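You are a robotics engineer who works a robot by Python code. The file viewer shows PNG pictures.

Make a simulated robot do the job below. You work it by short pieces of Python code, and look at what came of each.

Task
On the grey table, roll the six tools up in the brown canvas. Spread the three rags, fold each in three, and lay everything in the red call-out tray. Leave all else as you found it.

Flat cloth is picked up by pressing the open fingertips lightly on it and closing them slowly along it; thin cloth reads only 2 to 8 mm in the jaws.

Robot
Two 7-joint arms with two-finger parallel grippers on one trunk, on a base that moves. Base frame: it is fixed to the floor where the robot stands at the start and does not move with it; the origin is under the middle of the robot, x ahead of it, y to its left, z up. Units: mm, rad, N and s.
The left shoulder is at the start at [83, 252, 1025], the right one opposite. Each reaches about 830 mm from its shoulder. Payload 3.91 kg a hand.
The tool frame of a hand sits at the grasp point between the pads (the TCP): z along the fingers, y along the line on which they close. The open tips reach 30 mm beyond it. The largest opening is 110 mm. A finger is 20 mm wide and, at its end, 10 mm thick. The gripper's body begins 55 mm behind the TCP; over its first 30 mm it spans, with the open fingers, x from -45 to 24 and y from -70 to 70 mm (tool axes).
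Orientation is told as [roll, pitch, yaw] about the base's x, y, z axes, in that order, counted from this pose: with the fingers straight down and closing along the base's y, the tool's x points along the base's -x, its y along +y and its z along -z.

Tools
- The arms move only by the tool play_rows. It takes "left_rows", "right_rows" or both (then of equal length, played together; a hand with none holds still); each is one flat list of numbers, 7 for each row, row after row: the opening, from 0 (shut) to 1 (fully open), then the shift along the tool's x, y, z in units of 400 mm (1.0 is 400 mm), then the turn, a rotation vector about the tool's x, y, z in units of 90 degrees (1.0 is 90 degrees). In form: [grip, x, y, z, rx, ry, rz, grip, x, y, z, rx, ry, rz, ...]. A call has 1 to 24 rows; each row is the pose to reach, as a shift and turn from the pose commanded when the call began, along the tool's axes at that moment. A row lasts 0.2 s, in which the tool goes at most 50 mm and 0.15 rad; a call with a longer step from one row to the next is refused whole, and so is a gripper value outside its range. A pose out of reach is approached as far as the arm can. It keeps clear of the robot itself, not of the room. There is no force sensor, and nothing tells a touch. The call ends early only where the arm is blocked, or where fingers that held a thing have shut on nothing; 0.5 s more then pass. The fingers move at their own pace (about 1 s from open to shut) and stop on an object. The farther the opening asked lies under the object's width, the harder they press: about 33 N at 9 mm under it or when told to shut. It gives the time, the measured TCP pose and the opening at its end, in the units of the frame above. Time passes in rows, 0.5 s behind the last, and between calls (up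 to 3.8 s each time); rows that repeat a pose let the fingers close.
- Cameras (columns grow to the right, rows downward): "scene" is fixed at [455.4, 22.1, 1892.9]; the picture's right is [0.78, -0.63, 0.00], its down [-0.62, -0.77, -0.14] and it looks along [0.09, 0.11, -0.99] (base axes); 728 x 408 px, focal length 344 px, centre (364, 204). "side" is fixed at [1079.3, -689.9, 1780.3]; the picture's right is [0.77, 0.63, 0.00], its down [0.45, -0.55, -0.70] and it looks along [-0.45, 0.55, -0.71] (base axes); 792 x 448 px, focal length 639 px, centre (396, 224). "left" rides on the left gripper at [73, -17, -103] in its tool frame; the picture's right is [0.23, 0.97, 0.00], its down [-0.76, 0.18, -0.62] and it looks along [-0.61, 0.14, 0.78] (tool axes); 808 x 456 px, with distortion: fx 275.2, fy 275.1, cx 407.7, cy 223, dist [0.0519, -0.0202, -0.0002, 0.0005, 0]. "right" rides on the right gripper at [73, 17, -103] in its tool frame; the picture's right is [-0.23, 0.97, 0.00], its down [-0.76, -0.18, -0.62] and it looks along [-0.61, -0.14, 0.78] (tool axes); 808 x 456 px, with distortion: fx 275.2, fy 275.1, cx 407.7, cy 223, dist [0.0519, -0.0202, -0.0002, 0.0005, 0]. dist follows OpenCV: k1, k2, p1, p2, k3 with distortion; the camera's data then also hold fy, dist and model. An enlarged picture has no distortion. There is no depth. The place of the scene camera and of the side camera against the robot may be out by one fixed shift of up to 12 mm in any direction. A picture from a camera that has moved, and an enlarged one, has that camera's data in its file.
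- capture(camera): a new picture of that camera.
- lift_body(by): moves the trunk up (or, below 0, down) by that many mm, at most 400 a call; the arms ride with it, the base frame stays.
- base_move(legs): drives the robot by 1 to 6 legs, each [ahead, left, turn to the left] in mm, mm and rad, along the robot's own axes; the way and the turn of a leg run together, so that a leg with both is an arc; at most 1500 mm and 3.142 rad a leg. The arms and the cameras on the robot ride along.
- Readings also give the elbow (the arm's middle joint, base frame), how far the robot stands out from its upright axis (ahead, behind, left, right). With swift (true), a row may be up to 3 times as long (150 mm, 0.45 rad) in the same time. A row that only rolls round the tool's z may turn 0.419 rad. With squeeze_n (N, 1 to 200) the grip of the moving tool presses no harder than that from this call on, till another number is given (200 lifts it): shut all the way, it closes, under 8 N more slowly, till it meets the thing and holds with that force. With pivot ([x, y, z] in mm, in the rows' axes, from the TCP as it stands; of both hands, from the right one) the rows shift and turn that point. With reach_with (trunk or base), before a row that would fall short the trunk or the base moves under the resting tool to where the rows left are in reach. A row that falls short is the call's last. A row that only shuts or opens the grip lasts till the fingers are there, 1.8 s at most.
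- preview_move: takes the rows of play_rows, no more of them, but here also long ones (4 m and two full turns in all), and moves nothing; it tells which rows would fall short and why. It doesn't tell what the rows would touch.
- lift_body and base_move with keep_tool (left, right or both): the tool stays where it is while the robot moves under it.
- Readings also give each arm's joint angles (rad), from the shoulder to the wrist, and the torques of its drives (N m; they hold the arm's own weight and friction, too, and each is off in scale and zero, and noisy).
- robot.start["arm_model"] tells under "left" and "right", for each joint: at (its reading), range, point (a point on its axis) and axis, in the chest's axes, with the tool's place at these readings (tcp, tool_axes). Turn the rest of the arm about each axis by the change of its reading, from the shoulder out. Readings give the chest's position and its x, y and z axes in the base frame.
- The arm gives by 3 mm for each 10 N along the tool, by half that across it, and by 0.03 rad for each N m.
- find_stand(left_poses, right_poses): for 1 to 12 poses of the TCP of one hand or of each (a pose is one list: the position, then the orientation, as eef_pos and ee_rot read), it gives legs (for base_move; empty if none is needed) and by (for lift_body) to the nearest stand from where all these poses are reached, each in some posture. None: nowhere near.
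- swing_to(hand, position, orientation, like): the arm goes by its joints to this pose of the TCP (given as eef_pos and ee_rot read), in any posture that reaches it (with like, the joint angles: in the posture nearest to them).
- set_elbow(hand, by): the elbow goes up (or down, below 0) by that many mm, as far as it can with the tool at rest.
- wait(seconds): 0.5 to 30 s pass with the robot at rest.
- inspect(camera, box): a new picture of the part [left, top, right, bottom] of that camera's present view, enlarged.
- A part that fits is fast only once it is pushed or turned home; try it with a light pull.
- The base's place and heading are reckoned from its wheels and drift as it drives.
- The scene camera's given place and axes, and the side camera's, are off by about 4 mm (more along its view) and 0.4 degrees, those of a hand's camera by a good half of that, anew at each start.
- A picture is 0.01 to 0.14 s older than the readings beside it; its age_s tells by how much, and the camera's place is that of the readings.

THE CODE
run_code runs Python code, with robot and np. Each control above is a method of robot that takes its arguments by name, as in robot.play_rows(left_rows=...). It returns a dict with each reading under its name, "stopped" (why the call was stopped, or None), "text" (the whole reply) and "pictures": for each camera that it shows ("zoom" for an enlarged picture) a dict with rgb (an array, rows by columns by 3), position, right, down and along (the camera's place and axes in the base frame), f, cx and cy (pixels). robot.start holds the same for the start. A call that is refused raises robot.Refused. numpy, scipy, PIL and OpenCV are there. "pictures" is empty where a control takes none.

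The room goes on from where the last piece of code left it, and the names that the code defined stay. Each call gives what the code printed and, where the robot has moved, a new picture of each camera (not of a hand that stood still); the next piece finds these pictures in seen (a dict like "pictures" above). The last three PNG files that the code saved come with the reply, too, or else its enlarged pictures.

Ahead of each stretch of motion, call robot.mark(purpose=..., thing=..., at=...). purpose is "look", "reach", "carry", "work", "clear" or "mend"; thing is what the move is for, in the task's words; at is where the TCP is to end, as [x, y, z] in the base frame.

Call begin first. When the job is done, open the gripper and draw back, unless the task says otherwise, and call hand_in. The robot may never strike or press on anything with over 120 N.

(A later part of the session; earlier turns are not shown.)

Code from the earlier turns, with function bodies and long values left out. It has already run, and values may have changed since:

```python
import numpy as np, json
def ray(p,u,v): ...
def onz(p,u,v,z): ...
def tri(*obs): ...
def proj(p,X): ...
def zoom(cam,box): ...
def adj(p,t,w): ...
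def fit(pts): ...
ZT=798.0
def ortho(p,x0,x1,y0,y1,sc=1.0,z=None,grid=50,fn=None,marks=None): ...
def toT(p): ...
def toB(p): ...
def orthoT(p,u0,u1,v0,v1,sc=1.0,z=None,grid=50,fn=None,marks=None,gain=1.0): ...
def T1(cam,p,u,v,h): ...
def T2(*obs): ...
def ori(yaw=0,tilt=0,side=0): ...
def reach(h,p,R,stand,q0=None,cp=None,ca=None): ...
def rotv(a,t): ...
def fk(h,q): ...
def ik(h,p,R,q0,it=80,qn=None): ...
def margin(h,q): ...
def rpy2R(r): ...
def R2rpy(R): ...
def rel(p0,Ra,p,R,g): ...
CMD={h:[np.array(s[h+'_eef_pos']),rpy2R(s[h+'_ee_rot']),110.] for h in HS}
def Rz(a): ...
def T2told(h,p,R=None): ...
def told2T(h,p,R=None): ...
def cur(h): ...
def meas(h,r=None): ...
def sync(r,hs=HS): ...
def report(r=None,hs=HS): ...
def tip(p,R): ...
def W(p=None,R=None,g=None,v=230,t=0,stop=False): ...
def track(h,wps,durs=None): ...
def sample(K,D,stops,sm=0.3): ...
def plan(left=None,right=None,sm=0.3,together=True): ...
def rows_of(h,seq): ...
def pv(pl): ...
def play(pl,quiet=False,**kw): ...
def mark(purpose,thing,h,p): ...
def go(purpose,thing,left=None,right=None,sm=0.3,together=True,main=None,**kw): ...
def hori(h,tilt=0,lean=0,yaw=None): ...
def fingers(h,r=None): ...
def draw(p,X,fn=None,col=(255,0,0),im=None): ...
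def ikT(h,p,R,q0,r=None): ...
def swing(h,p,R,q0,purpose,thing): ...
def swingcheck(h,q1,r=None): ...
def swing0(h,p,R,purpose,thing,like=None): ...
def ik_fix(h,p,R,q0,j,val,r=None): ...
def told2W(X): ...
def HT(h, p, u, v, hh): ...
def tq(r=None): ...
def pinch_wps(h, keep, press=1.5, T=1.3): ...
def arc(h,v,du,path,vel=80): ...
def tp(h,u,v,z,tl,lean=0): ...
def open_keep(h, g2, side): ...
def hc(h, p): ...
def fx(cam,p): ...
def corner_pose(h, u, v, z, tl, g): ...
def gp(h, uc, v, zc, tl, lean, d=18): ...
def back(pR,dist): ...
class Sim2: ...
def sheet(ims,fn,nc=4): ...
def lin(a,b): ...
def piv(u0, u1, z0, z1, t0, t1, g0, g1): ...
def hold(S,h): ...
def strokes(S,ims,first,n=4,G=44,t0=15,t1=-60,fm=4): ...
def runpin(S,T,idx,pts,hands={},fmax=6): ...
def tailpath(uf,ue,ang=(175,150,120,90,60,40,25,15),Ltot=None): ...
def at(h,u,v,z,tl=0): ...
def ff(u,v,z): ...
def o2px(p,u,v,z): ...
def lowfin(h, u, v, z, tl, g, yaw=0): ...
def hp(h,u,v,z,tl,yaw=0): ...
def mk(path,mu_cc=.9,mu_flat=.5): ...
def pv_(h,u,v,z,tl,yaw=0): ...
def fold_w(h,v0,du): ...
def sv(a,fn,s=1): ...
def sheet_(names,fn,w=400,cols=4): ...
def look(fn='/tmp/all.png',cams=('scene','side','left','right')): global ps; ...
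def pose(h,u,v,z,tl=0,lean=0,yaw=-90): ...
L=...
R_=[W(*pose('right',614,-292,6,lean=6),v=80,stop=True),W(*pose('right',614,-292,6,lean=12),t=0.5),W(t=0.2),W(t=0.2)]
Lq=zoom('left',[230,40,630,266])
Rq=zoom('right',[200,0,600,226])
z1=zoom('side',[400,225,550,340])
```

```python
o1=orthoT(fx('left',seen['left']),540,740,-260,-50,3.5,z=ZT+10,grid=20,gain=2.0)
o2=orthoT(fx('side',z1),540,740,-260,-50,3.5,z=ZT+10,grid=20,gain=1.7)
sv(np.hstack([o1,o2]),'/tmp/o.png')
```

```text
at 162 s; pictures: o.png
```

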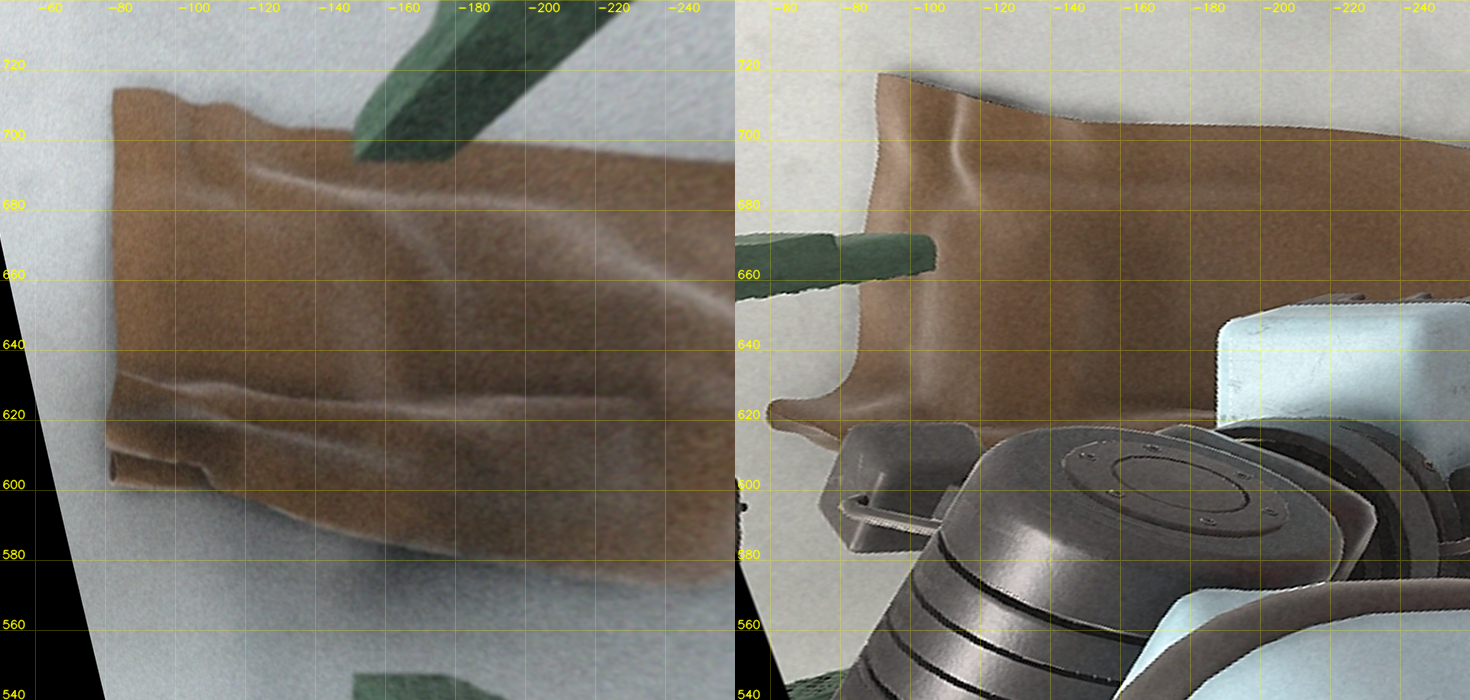

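```python
g=106
a,Ra_=lowfin('left',686,-136,16,18,g); b,_=lowfin('left',688,-136,0.0,18,g); c,_=lowfin('left',714,-136,0.0,18,g); d,_=lowfin('left',712,-136,14,18,g)
print(a.round(),b.round(),Ra_.round(2))
# fingertip corners at the press pose
for sg in (1,-1):
    print([ (b+Ra_@np.array([0,sg*y,30])-[0,0,ZT]).round(1) for y in (g/2,g/2+10)])
```

```text
[ 645. -136.  859.] [ 647. -136.  843.] [[-0.    0.95 -0.31]
 [ 1.    0.    0.  ]
 [ 0.   -0.31 -0.95]]
[array([ 688., -136.,    0.]), array([ 697.5, -136. ,   -3.1])]
[array([ 587.2, -136. ,   32.8]), array([ 577.7, -136. ,   35.8])]
at 162 s; pictures: none, as the robot has not moved
```

```python
a,_=lowfin('left',684,-136,22,18,g); b,_=lowfin('left',686,-136,0.0,18,g); c,_=lowfin('left',712,-136,0.0,18,g); d,_=lowfin('left',711,-136,22,16,g)
go('mend','loose end of the brown canvas',left=[W(a,Ra_,g),W(b,v=60,stop=True),W(c,v=45,stop=True),W(d,_,v=90)],squeeze_n=30)
z1=zoom('side',[400,225,550,340]); Lp=robot.capture(camera='left')['pictures']['left']
o1=orthoT(fx('left',Lp),540,760,-260,-50,3.2,z=ZT+10,grid=20,gain=2.0)
o2=orthoT(fx('side',z1),540,760,-320,-50,3.2,z=ZT+10,grid=20,gain=1.7)
sv(np.hstack([o1,o2]),'/tmp/o.png')
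```

```text
t=164.9 left at [ 668.9 -136.3  864.8] err [ 0.5 -0.3  1.4] rot 0.006 grip 106.0 q [ 2.14  0.08 -1.45  1.02  1.72 -1.82 -0.61] (0.18, 6) elb [ 513.   91. 1023.]
at 165 s; pictures: scene, left, side, o.png
```

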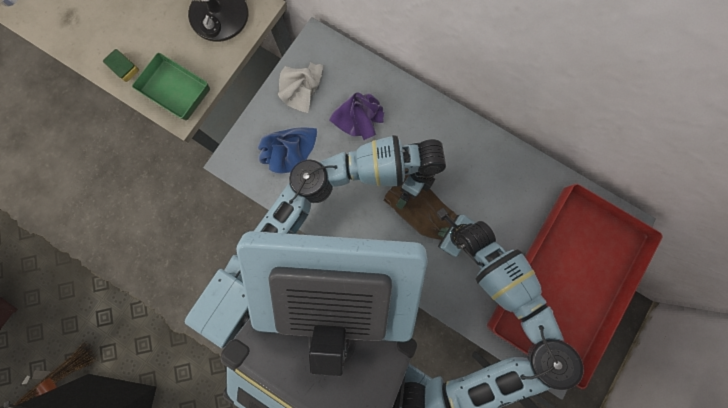

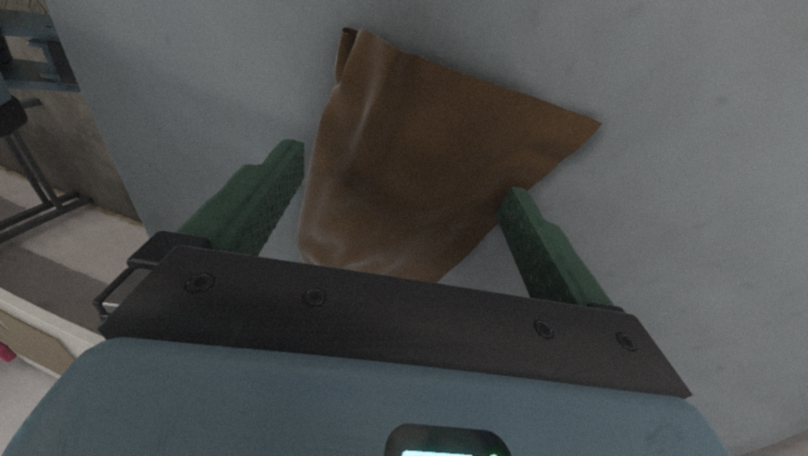

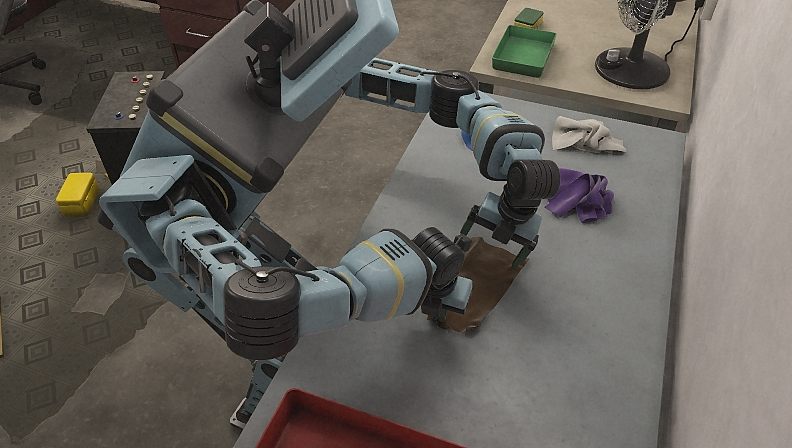

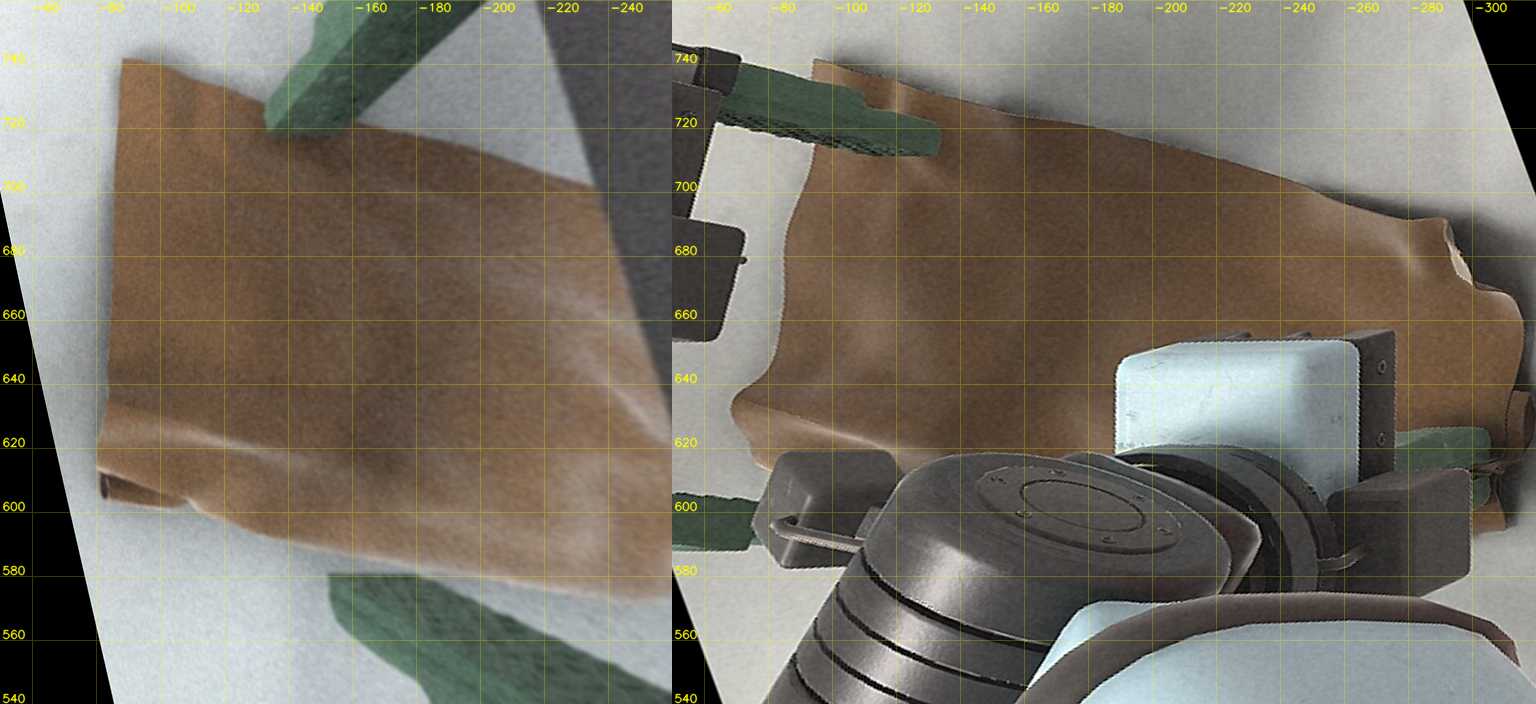

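```python
a=pose('left',645,-138,36,5,0,-97); b=pose('left',638,-139,20,0,0,-99); c=pose('left',638,-139,1,0,0,-99); d=pose('left',632,-138,1,0,0,-99)
go('mend','canvas roll',left=[W(*a,g=109),W(*b,v=100),W(*c,v=50,stop=True),W(*d,g=0,t=2.2,stop=True)],squeeze_n=15)
z1=zoom('side',[400,215,550,340]); Lq=zoom('left',[260,60,560,230])
sv(np.clip(Lq['rgb']*1.9,0,255),'/tmp/z2.png',1.3); sv(np.clip(z1['rgb']*1.6,0,255),'/tmp/z1.png',1.4)
```

```text
t=176.0 left at [ 632.1 -137.4  830.1] err [0.1 0.6 1.1] rot 0.004 grip 28.3 q [ 2.11  0.25 -1.52  1.51  1.52 -1.61 -0.48] (0.4, 6) elb [ 508.  145. 1010.]
at 176 s; pictures: scene, left, side, z2.png, z1.png
```

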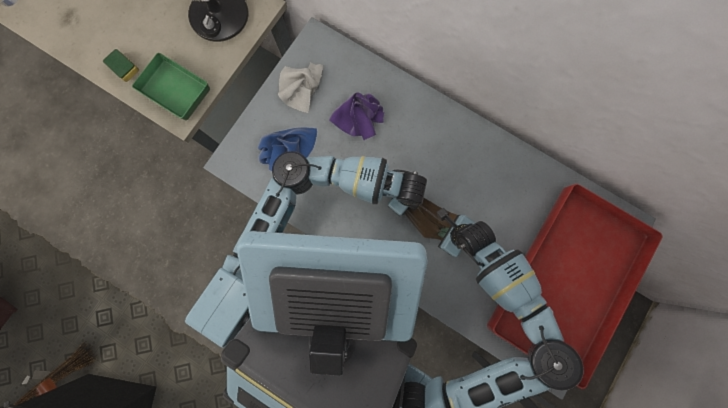

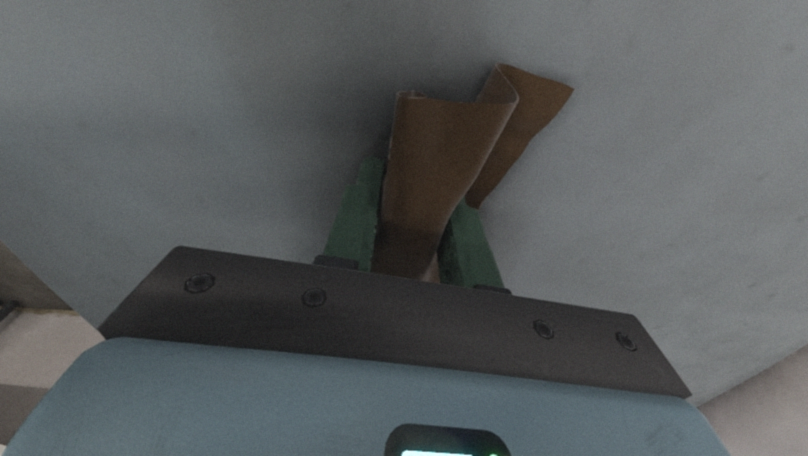

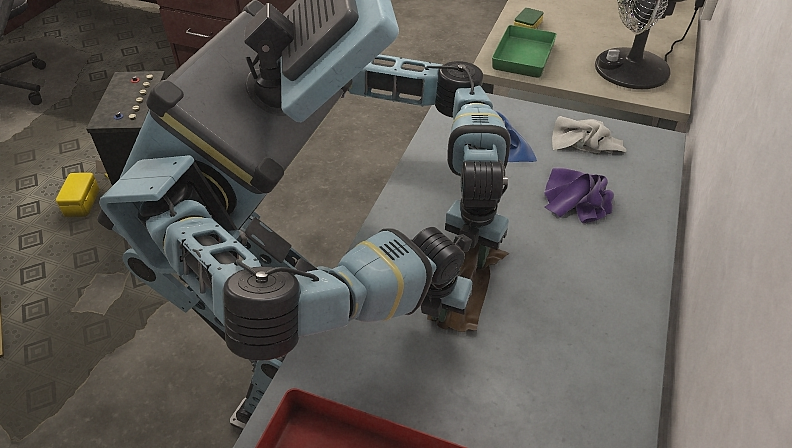

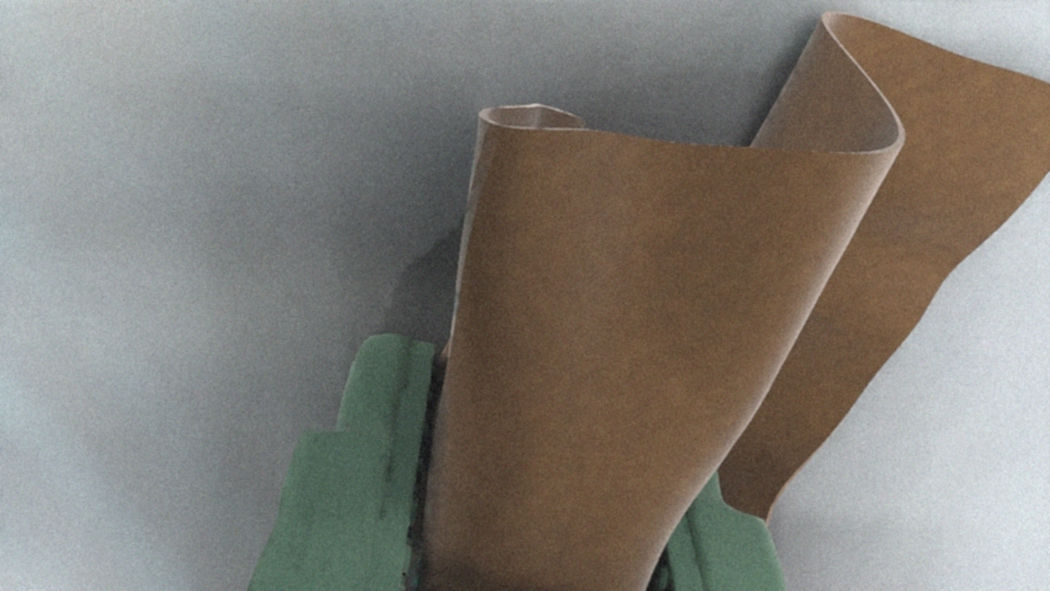

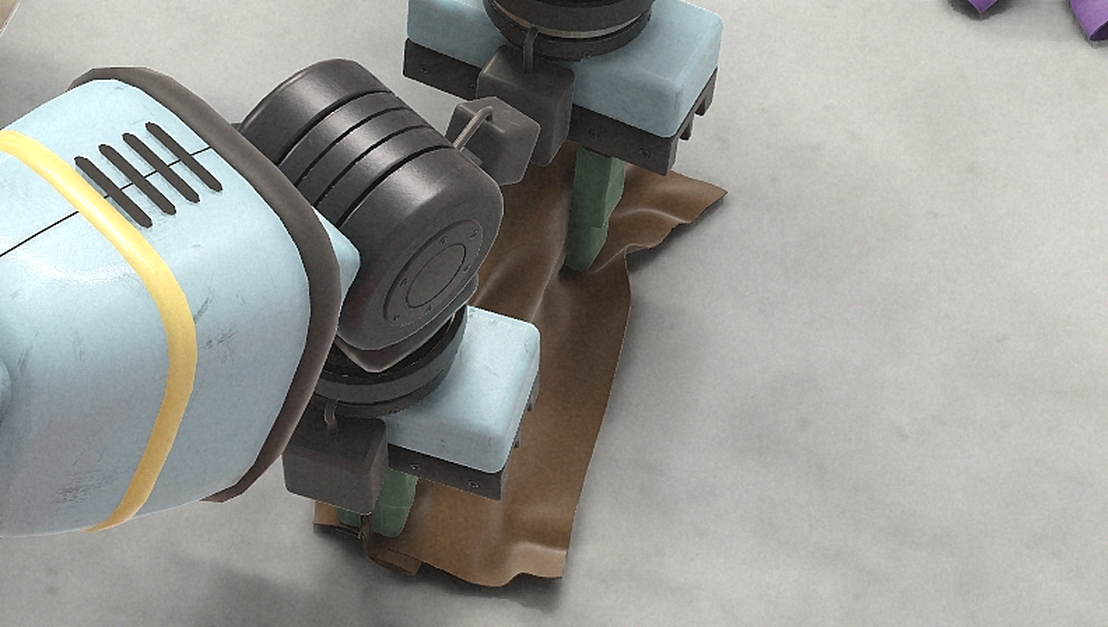

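```python
L=[W(*pose('left',634,-138,52,0,0,-98),v=60)]; R_=[W(*pose('right',620,-290,62,0,12),v=60)]
go('work','canvas roll, turned onto its loose end',L,R_)
Lq=zoom('left',[260,40,560,210]); Rq=zoom('right',[200,0,600,226]); sv(np.vstack([np.clip(Lq['rgb']*1.9,0,255),np.clip(Rq['rgb']*1.9,0,255)]),'/tmp/z2.png')
z1=zoom('side',[400,215,550,340]); sv(np.clip(z1['rgb']*1.6,0,255),'/tmp/z1.png',1.4)
```

```text
t=181.9 left at [ 633.9 -138.1  881.1] err [-0.1 -0.1  1.1] rot 0.007 grip 23.6 q [ 2.18  0.24 -1.45  1.5   1.57 -1.69 -0.46] (0.32, 6) elb [ 509.  143. 1034.]
t=181.9 right at [ 620.  -296.8  889. ] err [-0.  -0.5 -0.3] rot 0.002 grip 3.0 q [ 2.6   0.63 -1.97  1.81 -1.16  1.18 -0.51] (0.37, 1) elb [ 455. -592. 1130.]
at 182 s; pictures: scene, right, left, side, z2.png, z1.png
```

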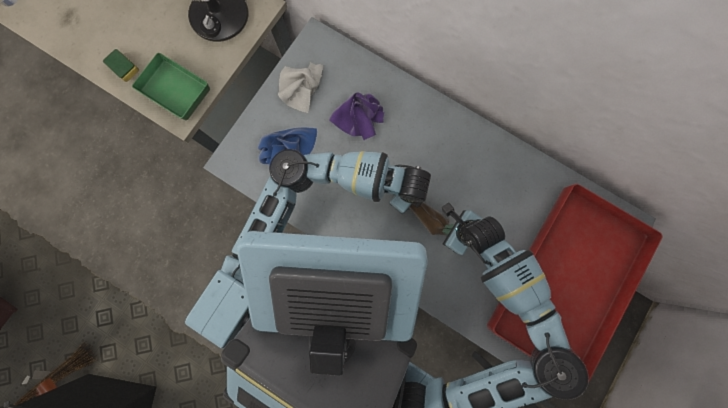

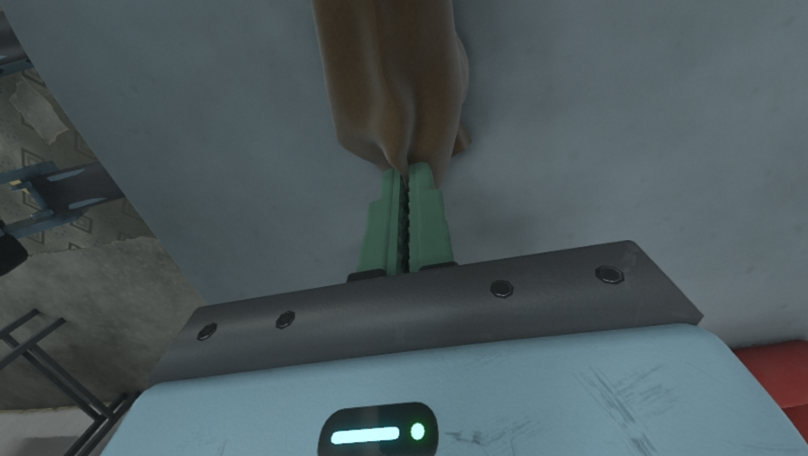

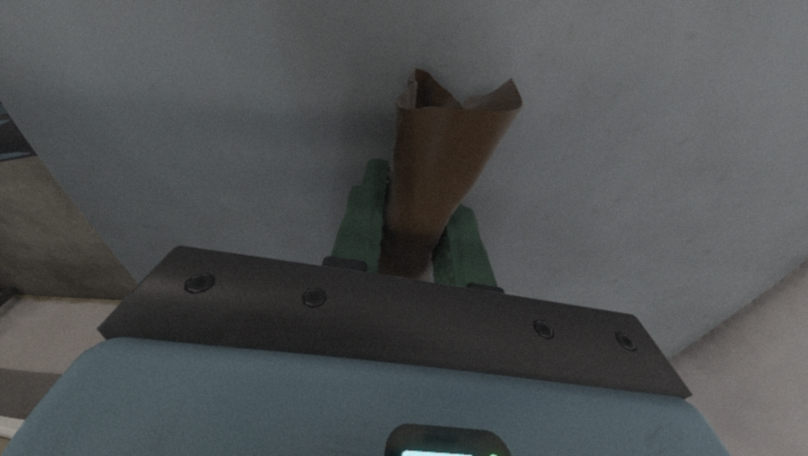

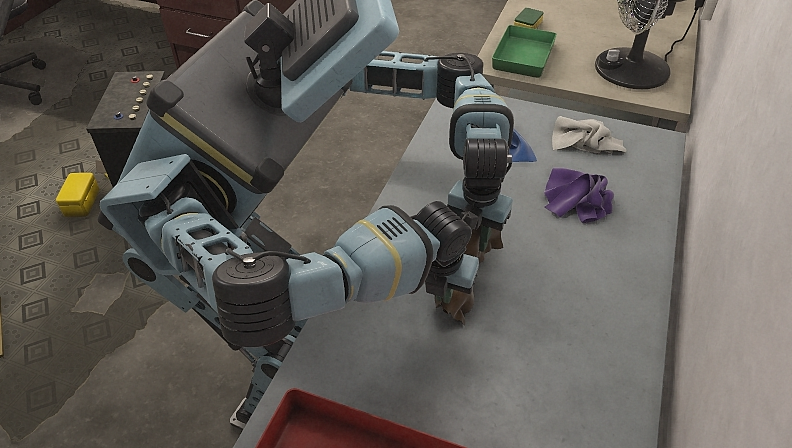

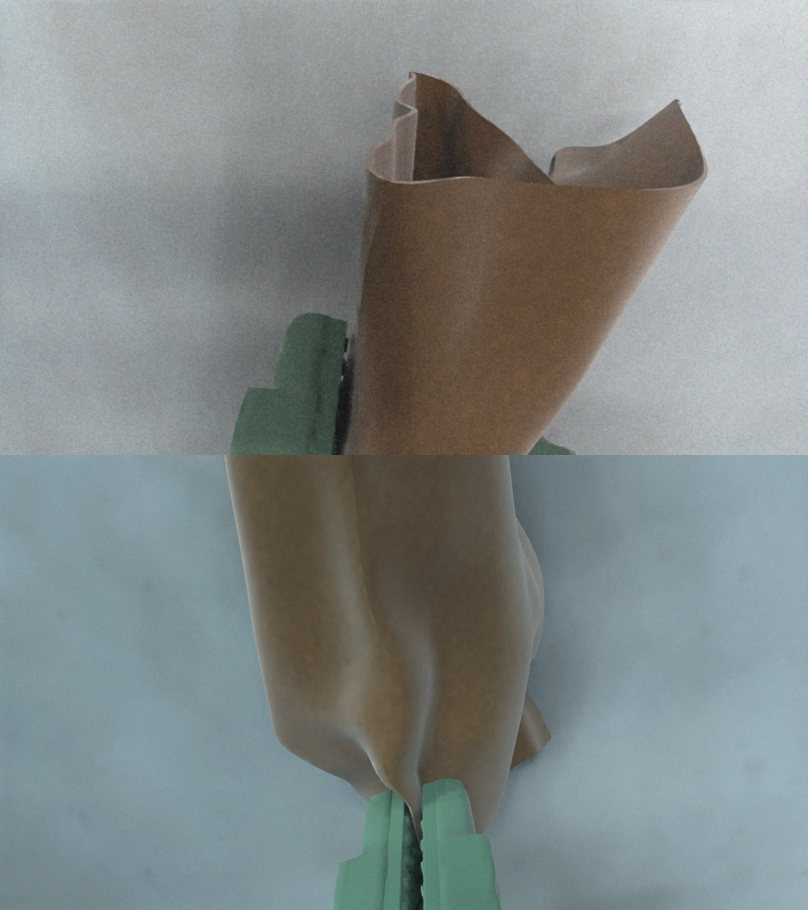

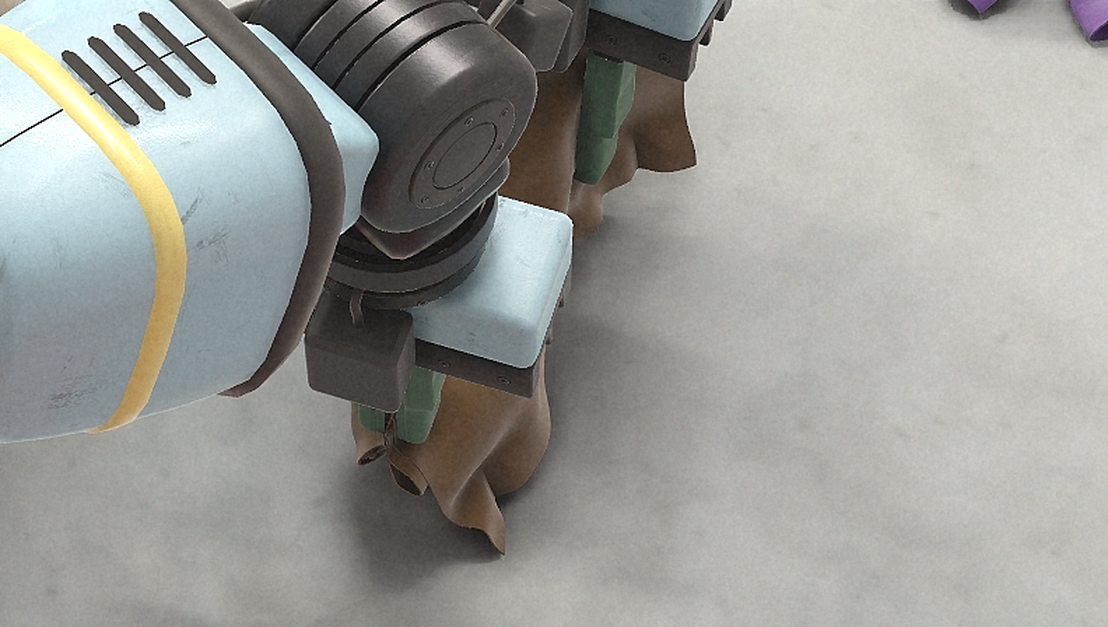

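```python
L=[W(*pose('left',672,-138,32,-3,0,-95),v=80),W(*pose('left',725,-138,16,-7,0,-92),v=80),W(*pose('left',770,-138,9,-10,0,-90),v=70)]
R_=[W(*pose('right',663,-290,46,-3,12),v=80),W(*pose('right',721,-291,30,-7,12),v=80),W(*pose('right',770,-292,14,-10,12),v=70)]
go('work','canvas roll, turned onto its loose end',L,R_)
Lq=zoom('left',[260,40,560,210]); Rq=zoom('right',[200,0,600,226]); sv(np.vstack([np.clip(Lq['rgb']*1.9,0,255),np.clip(Rq['rgb']*1.9,0,255)]),'/tmp/z2.png')
z1=zoom('side',[480,250,640,370]); sv(np.clip(z1['rgb']*1.6,0,255),'/tmp/z1.png',1.4)
```

```text
t=189.3 left at [ 764.8 -138.6  837.4] err [ 0.  -0.6  0.9] rot 0.008 grip 23.8 q [ 2.15  0.05 -1.54  0.94  1.41 -1.47 -0.69] (0.45, 2) elb [ 513.   80. 1021.]
t=189.3 right at [ 764.5 -298.6  840.4] err [-0.4 -0.4 -0.5] rot 0.005 grip 3.0 q [ 2.4   0.43 -1.96  1.28 -1.25  1.08 -0.82] (0.57, 1) elb [ 499. -532. 1081.]
at 190 s; pictures: scene, right, left, side, z2.png, z1.png
```

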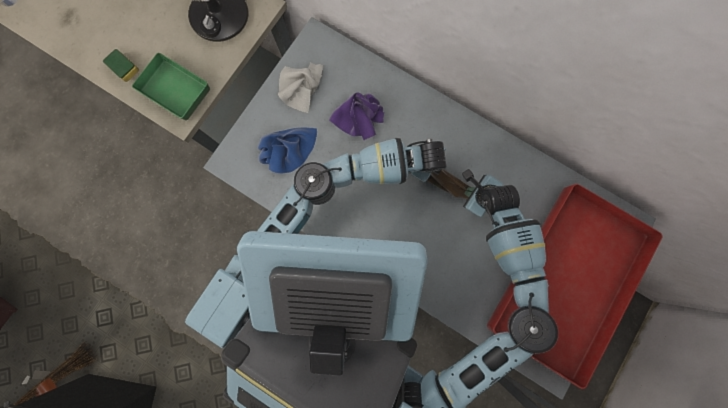

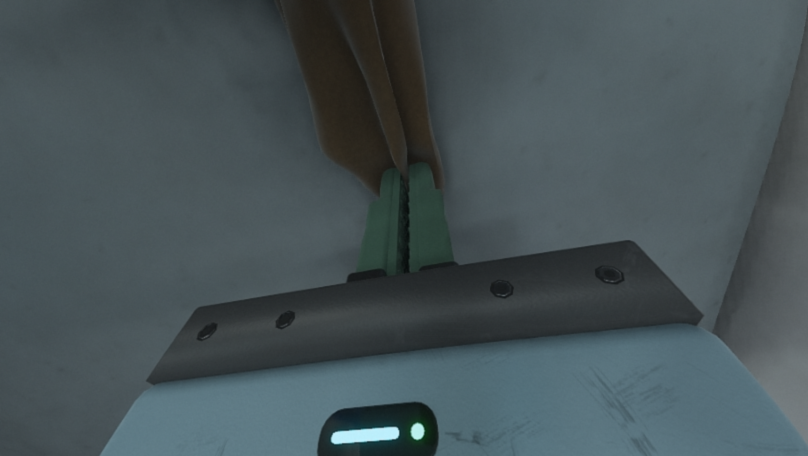

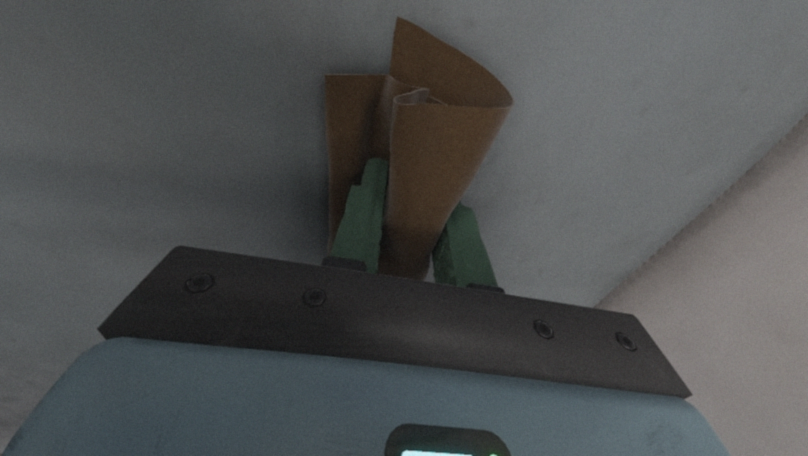

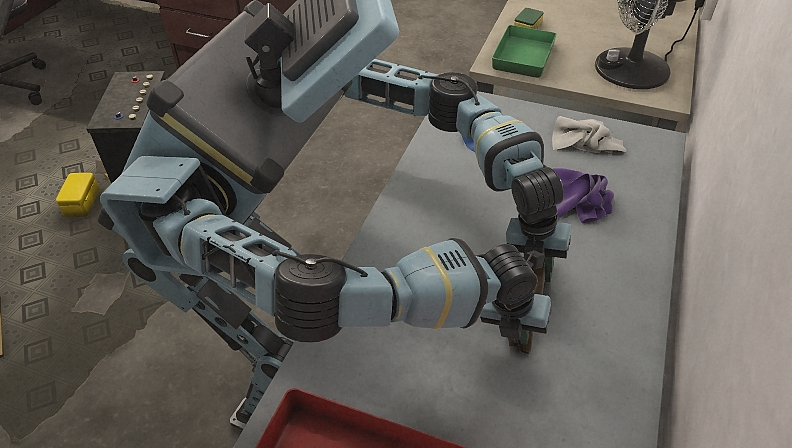

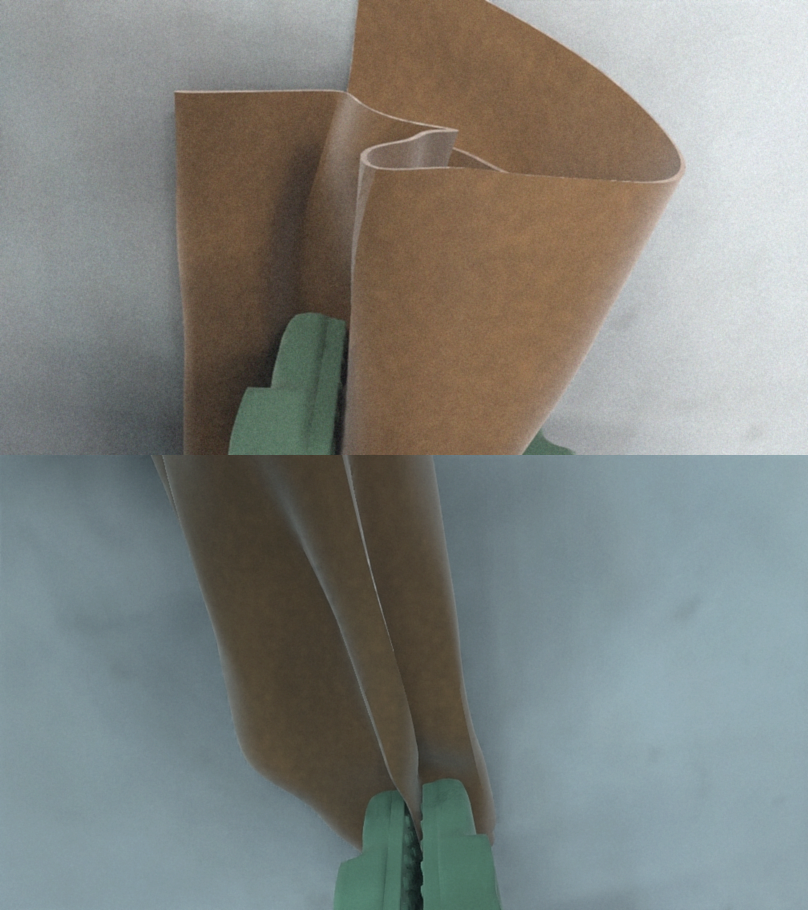

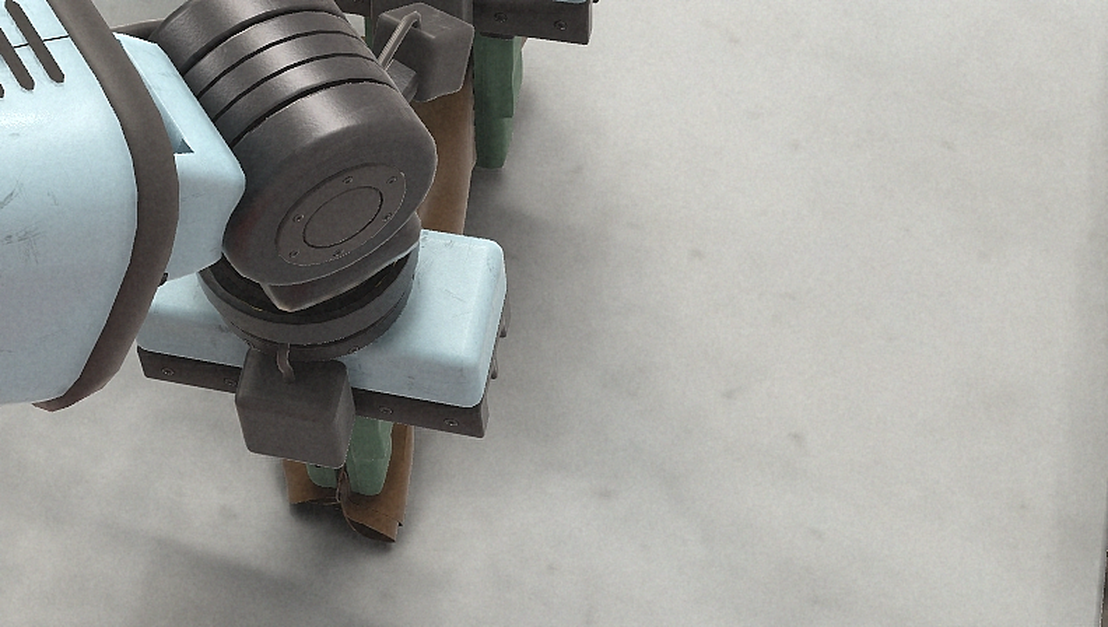

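```python
Lq=zoom('left',[310,45,450,124]); sv(np.clip(Lq['rgb']*2.2,0,255),'/tmp/z2.png',1.5)
z2=zoom('scene',[400,140,510,215]); sv(np.clip(z2['rgb']*1.8,0,255),'/tmp/z1.png',1.4)
Rq=zoom('right',[200,0,480,158]); sv(np.clip(Rq['rgb']*2.6,0,255),'/tmp/z3.png',1.2)
L0=seen['left']
for nm,(x,y,hh) in dict(A=(326,75,1),B=(398,18,1),A2=(385,76,3),edge=(330,250,1),Bin=(390,72,1)).items(): print(nm,HT('left',L0,x,y,hh).round())
```

```text
A [726. -98. 799.]
B [752. -72. 799.]
A2 [751. -93. 801.]
edge [ 733. -206.  799.]
Bin [753. -92. 799.]
at 195 s; pictures: z2.png, z1.png, z3.png
```

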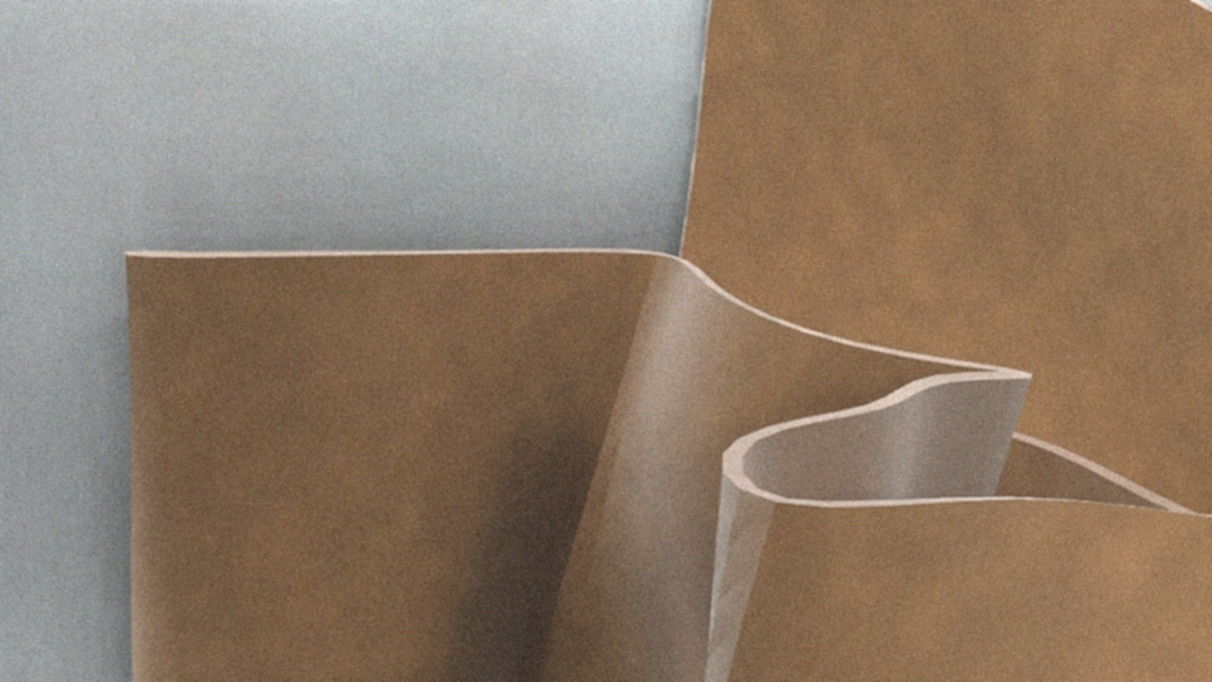

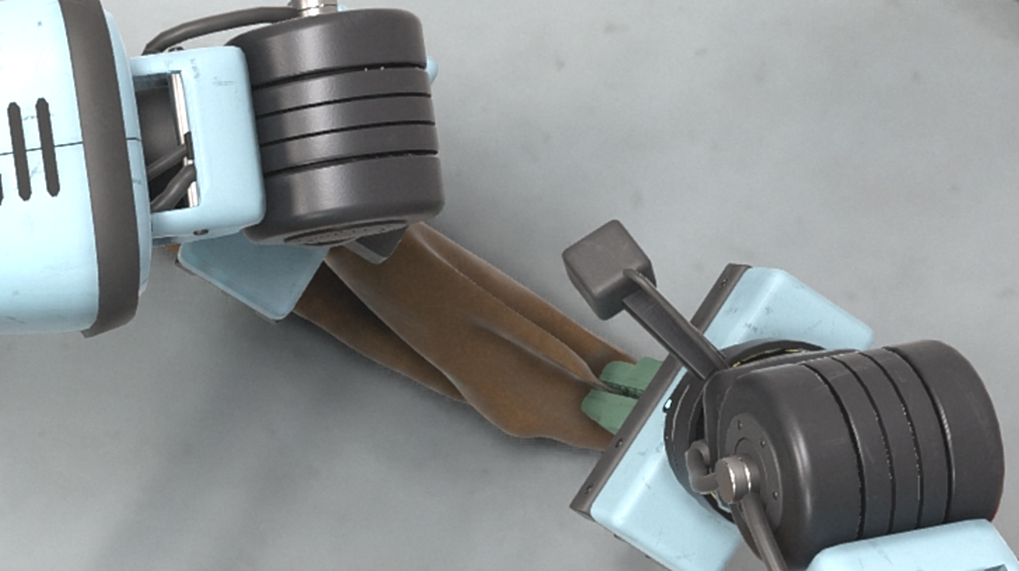

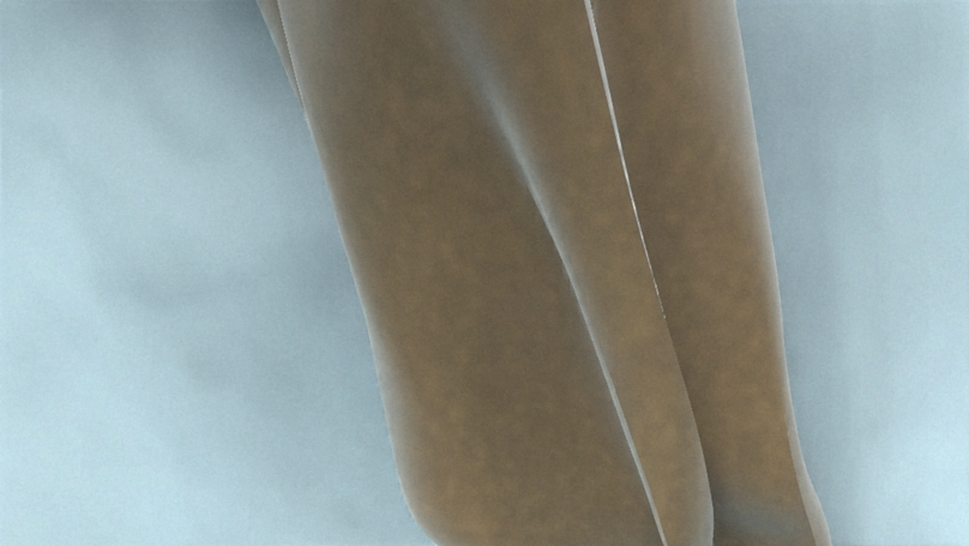

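```python
L=[W(*pose('left',770,-138,7,-10,0,-90),g=24,t=0.2),W(*pose('left',769,-138,11,-10,0,-90),g=62,t=1.2),W(*pose('left',760,-130,75,-10,0,-90),g=62,v=130),W(*pose('left',690,-50,110,-6,0,-90),g=50,v=220)]
R_=[W(*pose('right',770,-292,11,-10,12),t=0.2),W(*pose('right',770,-292,12,-10,12),g=30,t=1.2),W(*pose('right',760,-300,75,-10,10),g=30,v=130),W(*pose('right',660,-330,110,-6,4),g=30,v=220)]
CMD['left'][2]=20.0
go('clear','canvas roll',L,R_)
z1=zoom('side',[480,240,640,370]); sv(np.clip(z1['rgb']*1.6,0,255),'/tmp/z1.png',1.4)
z2=zoom('scene',[395,135,515,215]); sv(np.clip(z2['rgb']*1.8,0,255),'/tmp/z2.png',1.4)
```

```text
t=216.8 left at [686.9 -49.8 938.5] err [0.  0.2 0.7] rot 0.005 grip 49.6 q [ 2.27  0.41 -1.42  1.46  1.56 -1.72 -0.53] (0.29, 6) elb [ 493.  198. 1064.]
t=216.8 right at [ 656.8 -332.4  937.1] err [-0.  -0.3 -0.7] rot 0.006 grip 29.6 q [ 2.66  0.62 -1.93  1.71 -1.24  1.34 -0.57] (0.31, 1) elb [ 448. -590. 1147.]
at 217 s; pictures: scene, right, left, side, z1.png, z2.png
```

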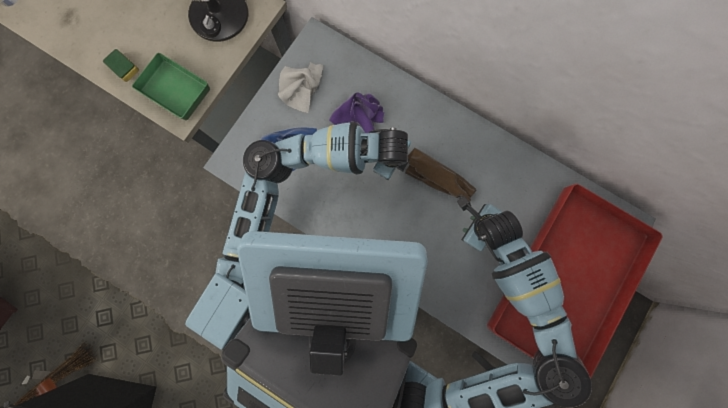

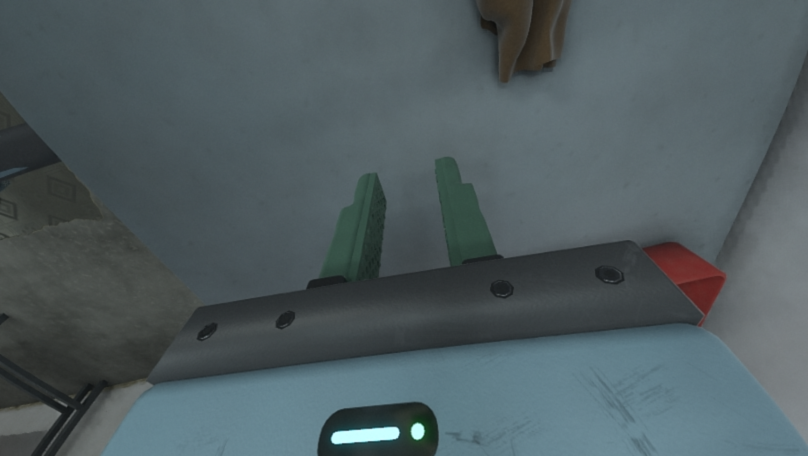

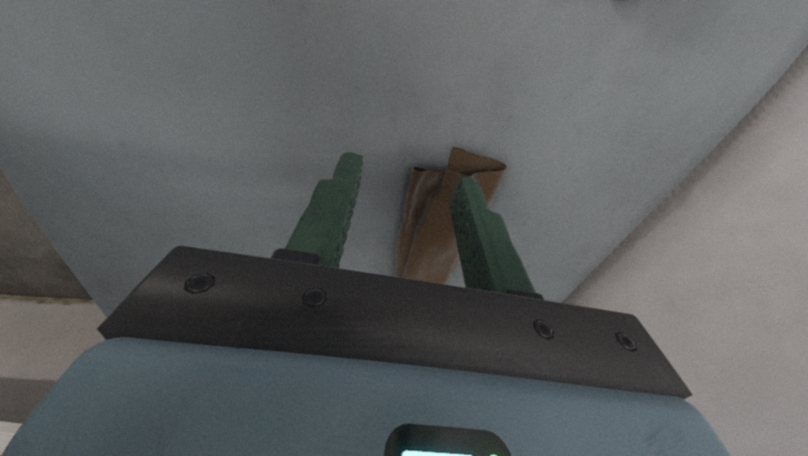

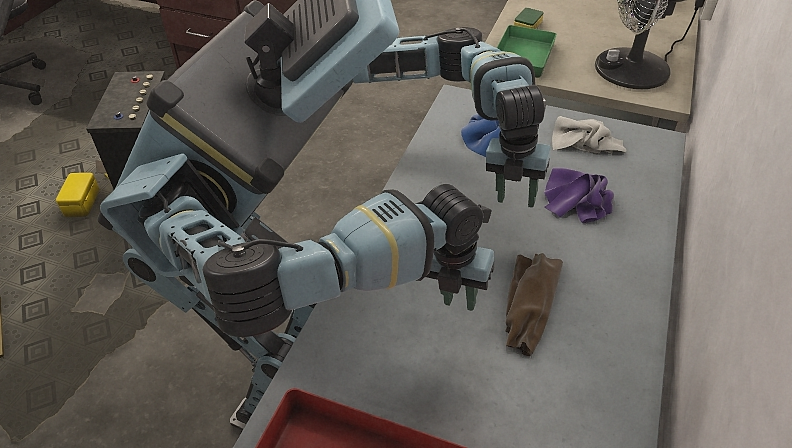

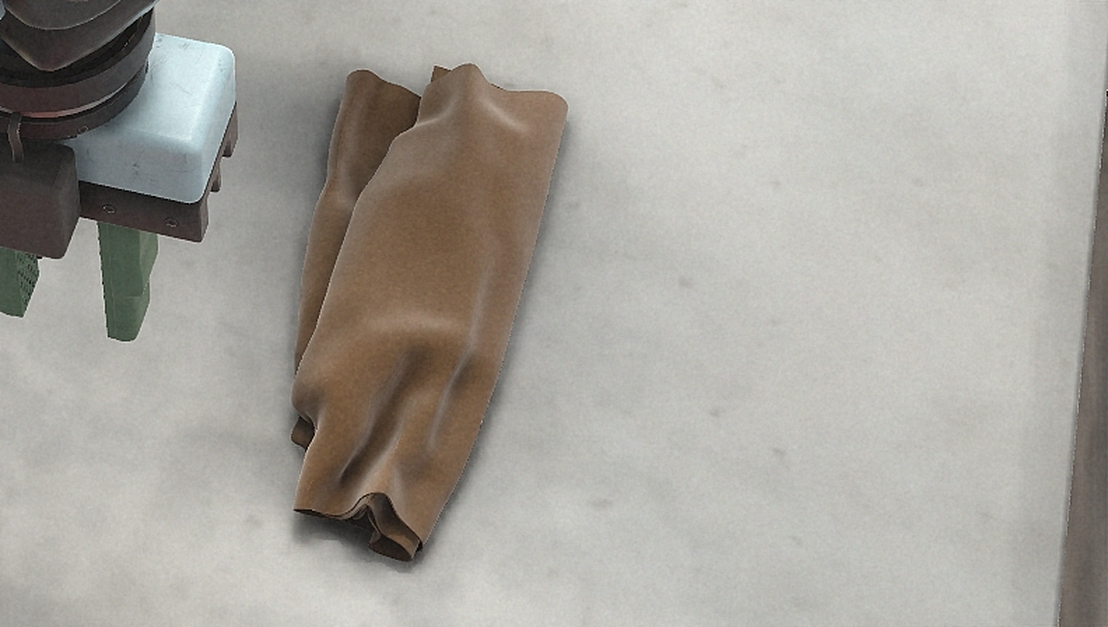

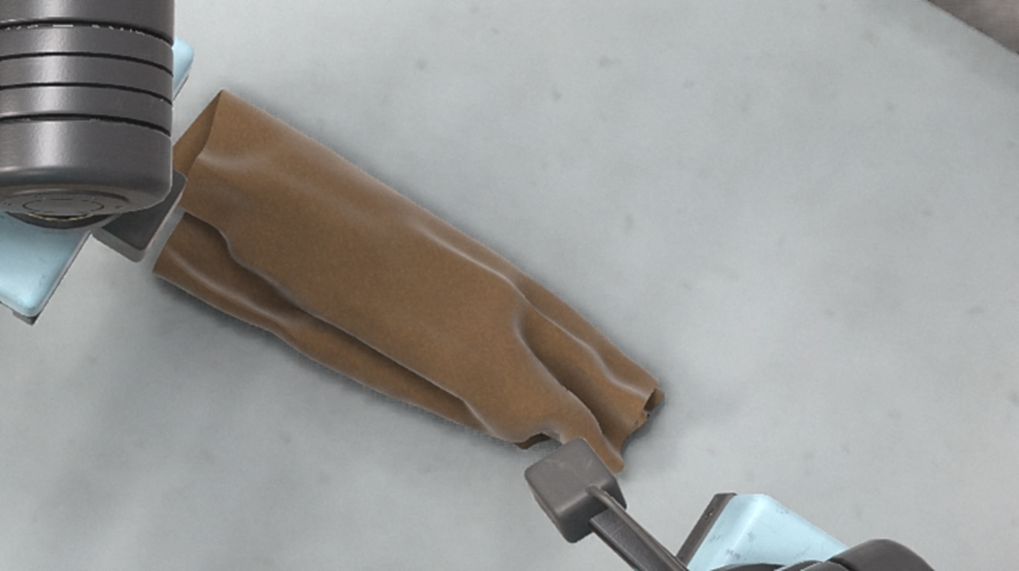

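```python
Lq=zoom('left',[385,125,525,204]); z1=zoom('side',[495,325,555,359]); Rq=zoom('right',[450,10,590,89])
A=np.vstack([np.hstack([np.clip(Lq['rgb'][:448,:792]*2.2,0,255),np.clip(z1['rgb'][:448,:792]*2.4,0,255)]),np.hstack([np.clip(Rq['rgb'][:448,:792]*2.6,0,255),np.zeros((448,792,3))])])
sv(A,'/tmp/z1.png')
sv(orthoT(fx('scene',z2),680,860,-340,-40,4,z=ZT+8,grid=20,gain=1.7),'/tmp/o.png')
```

```text
at 217 s; pictures: z1.png, o.png
```

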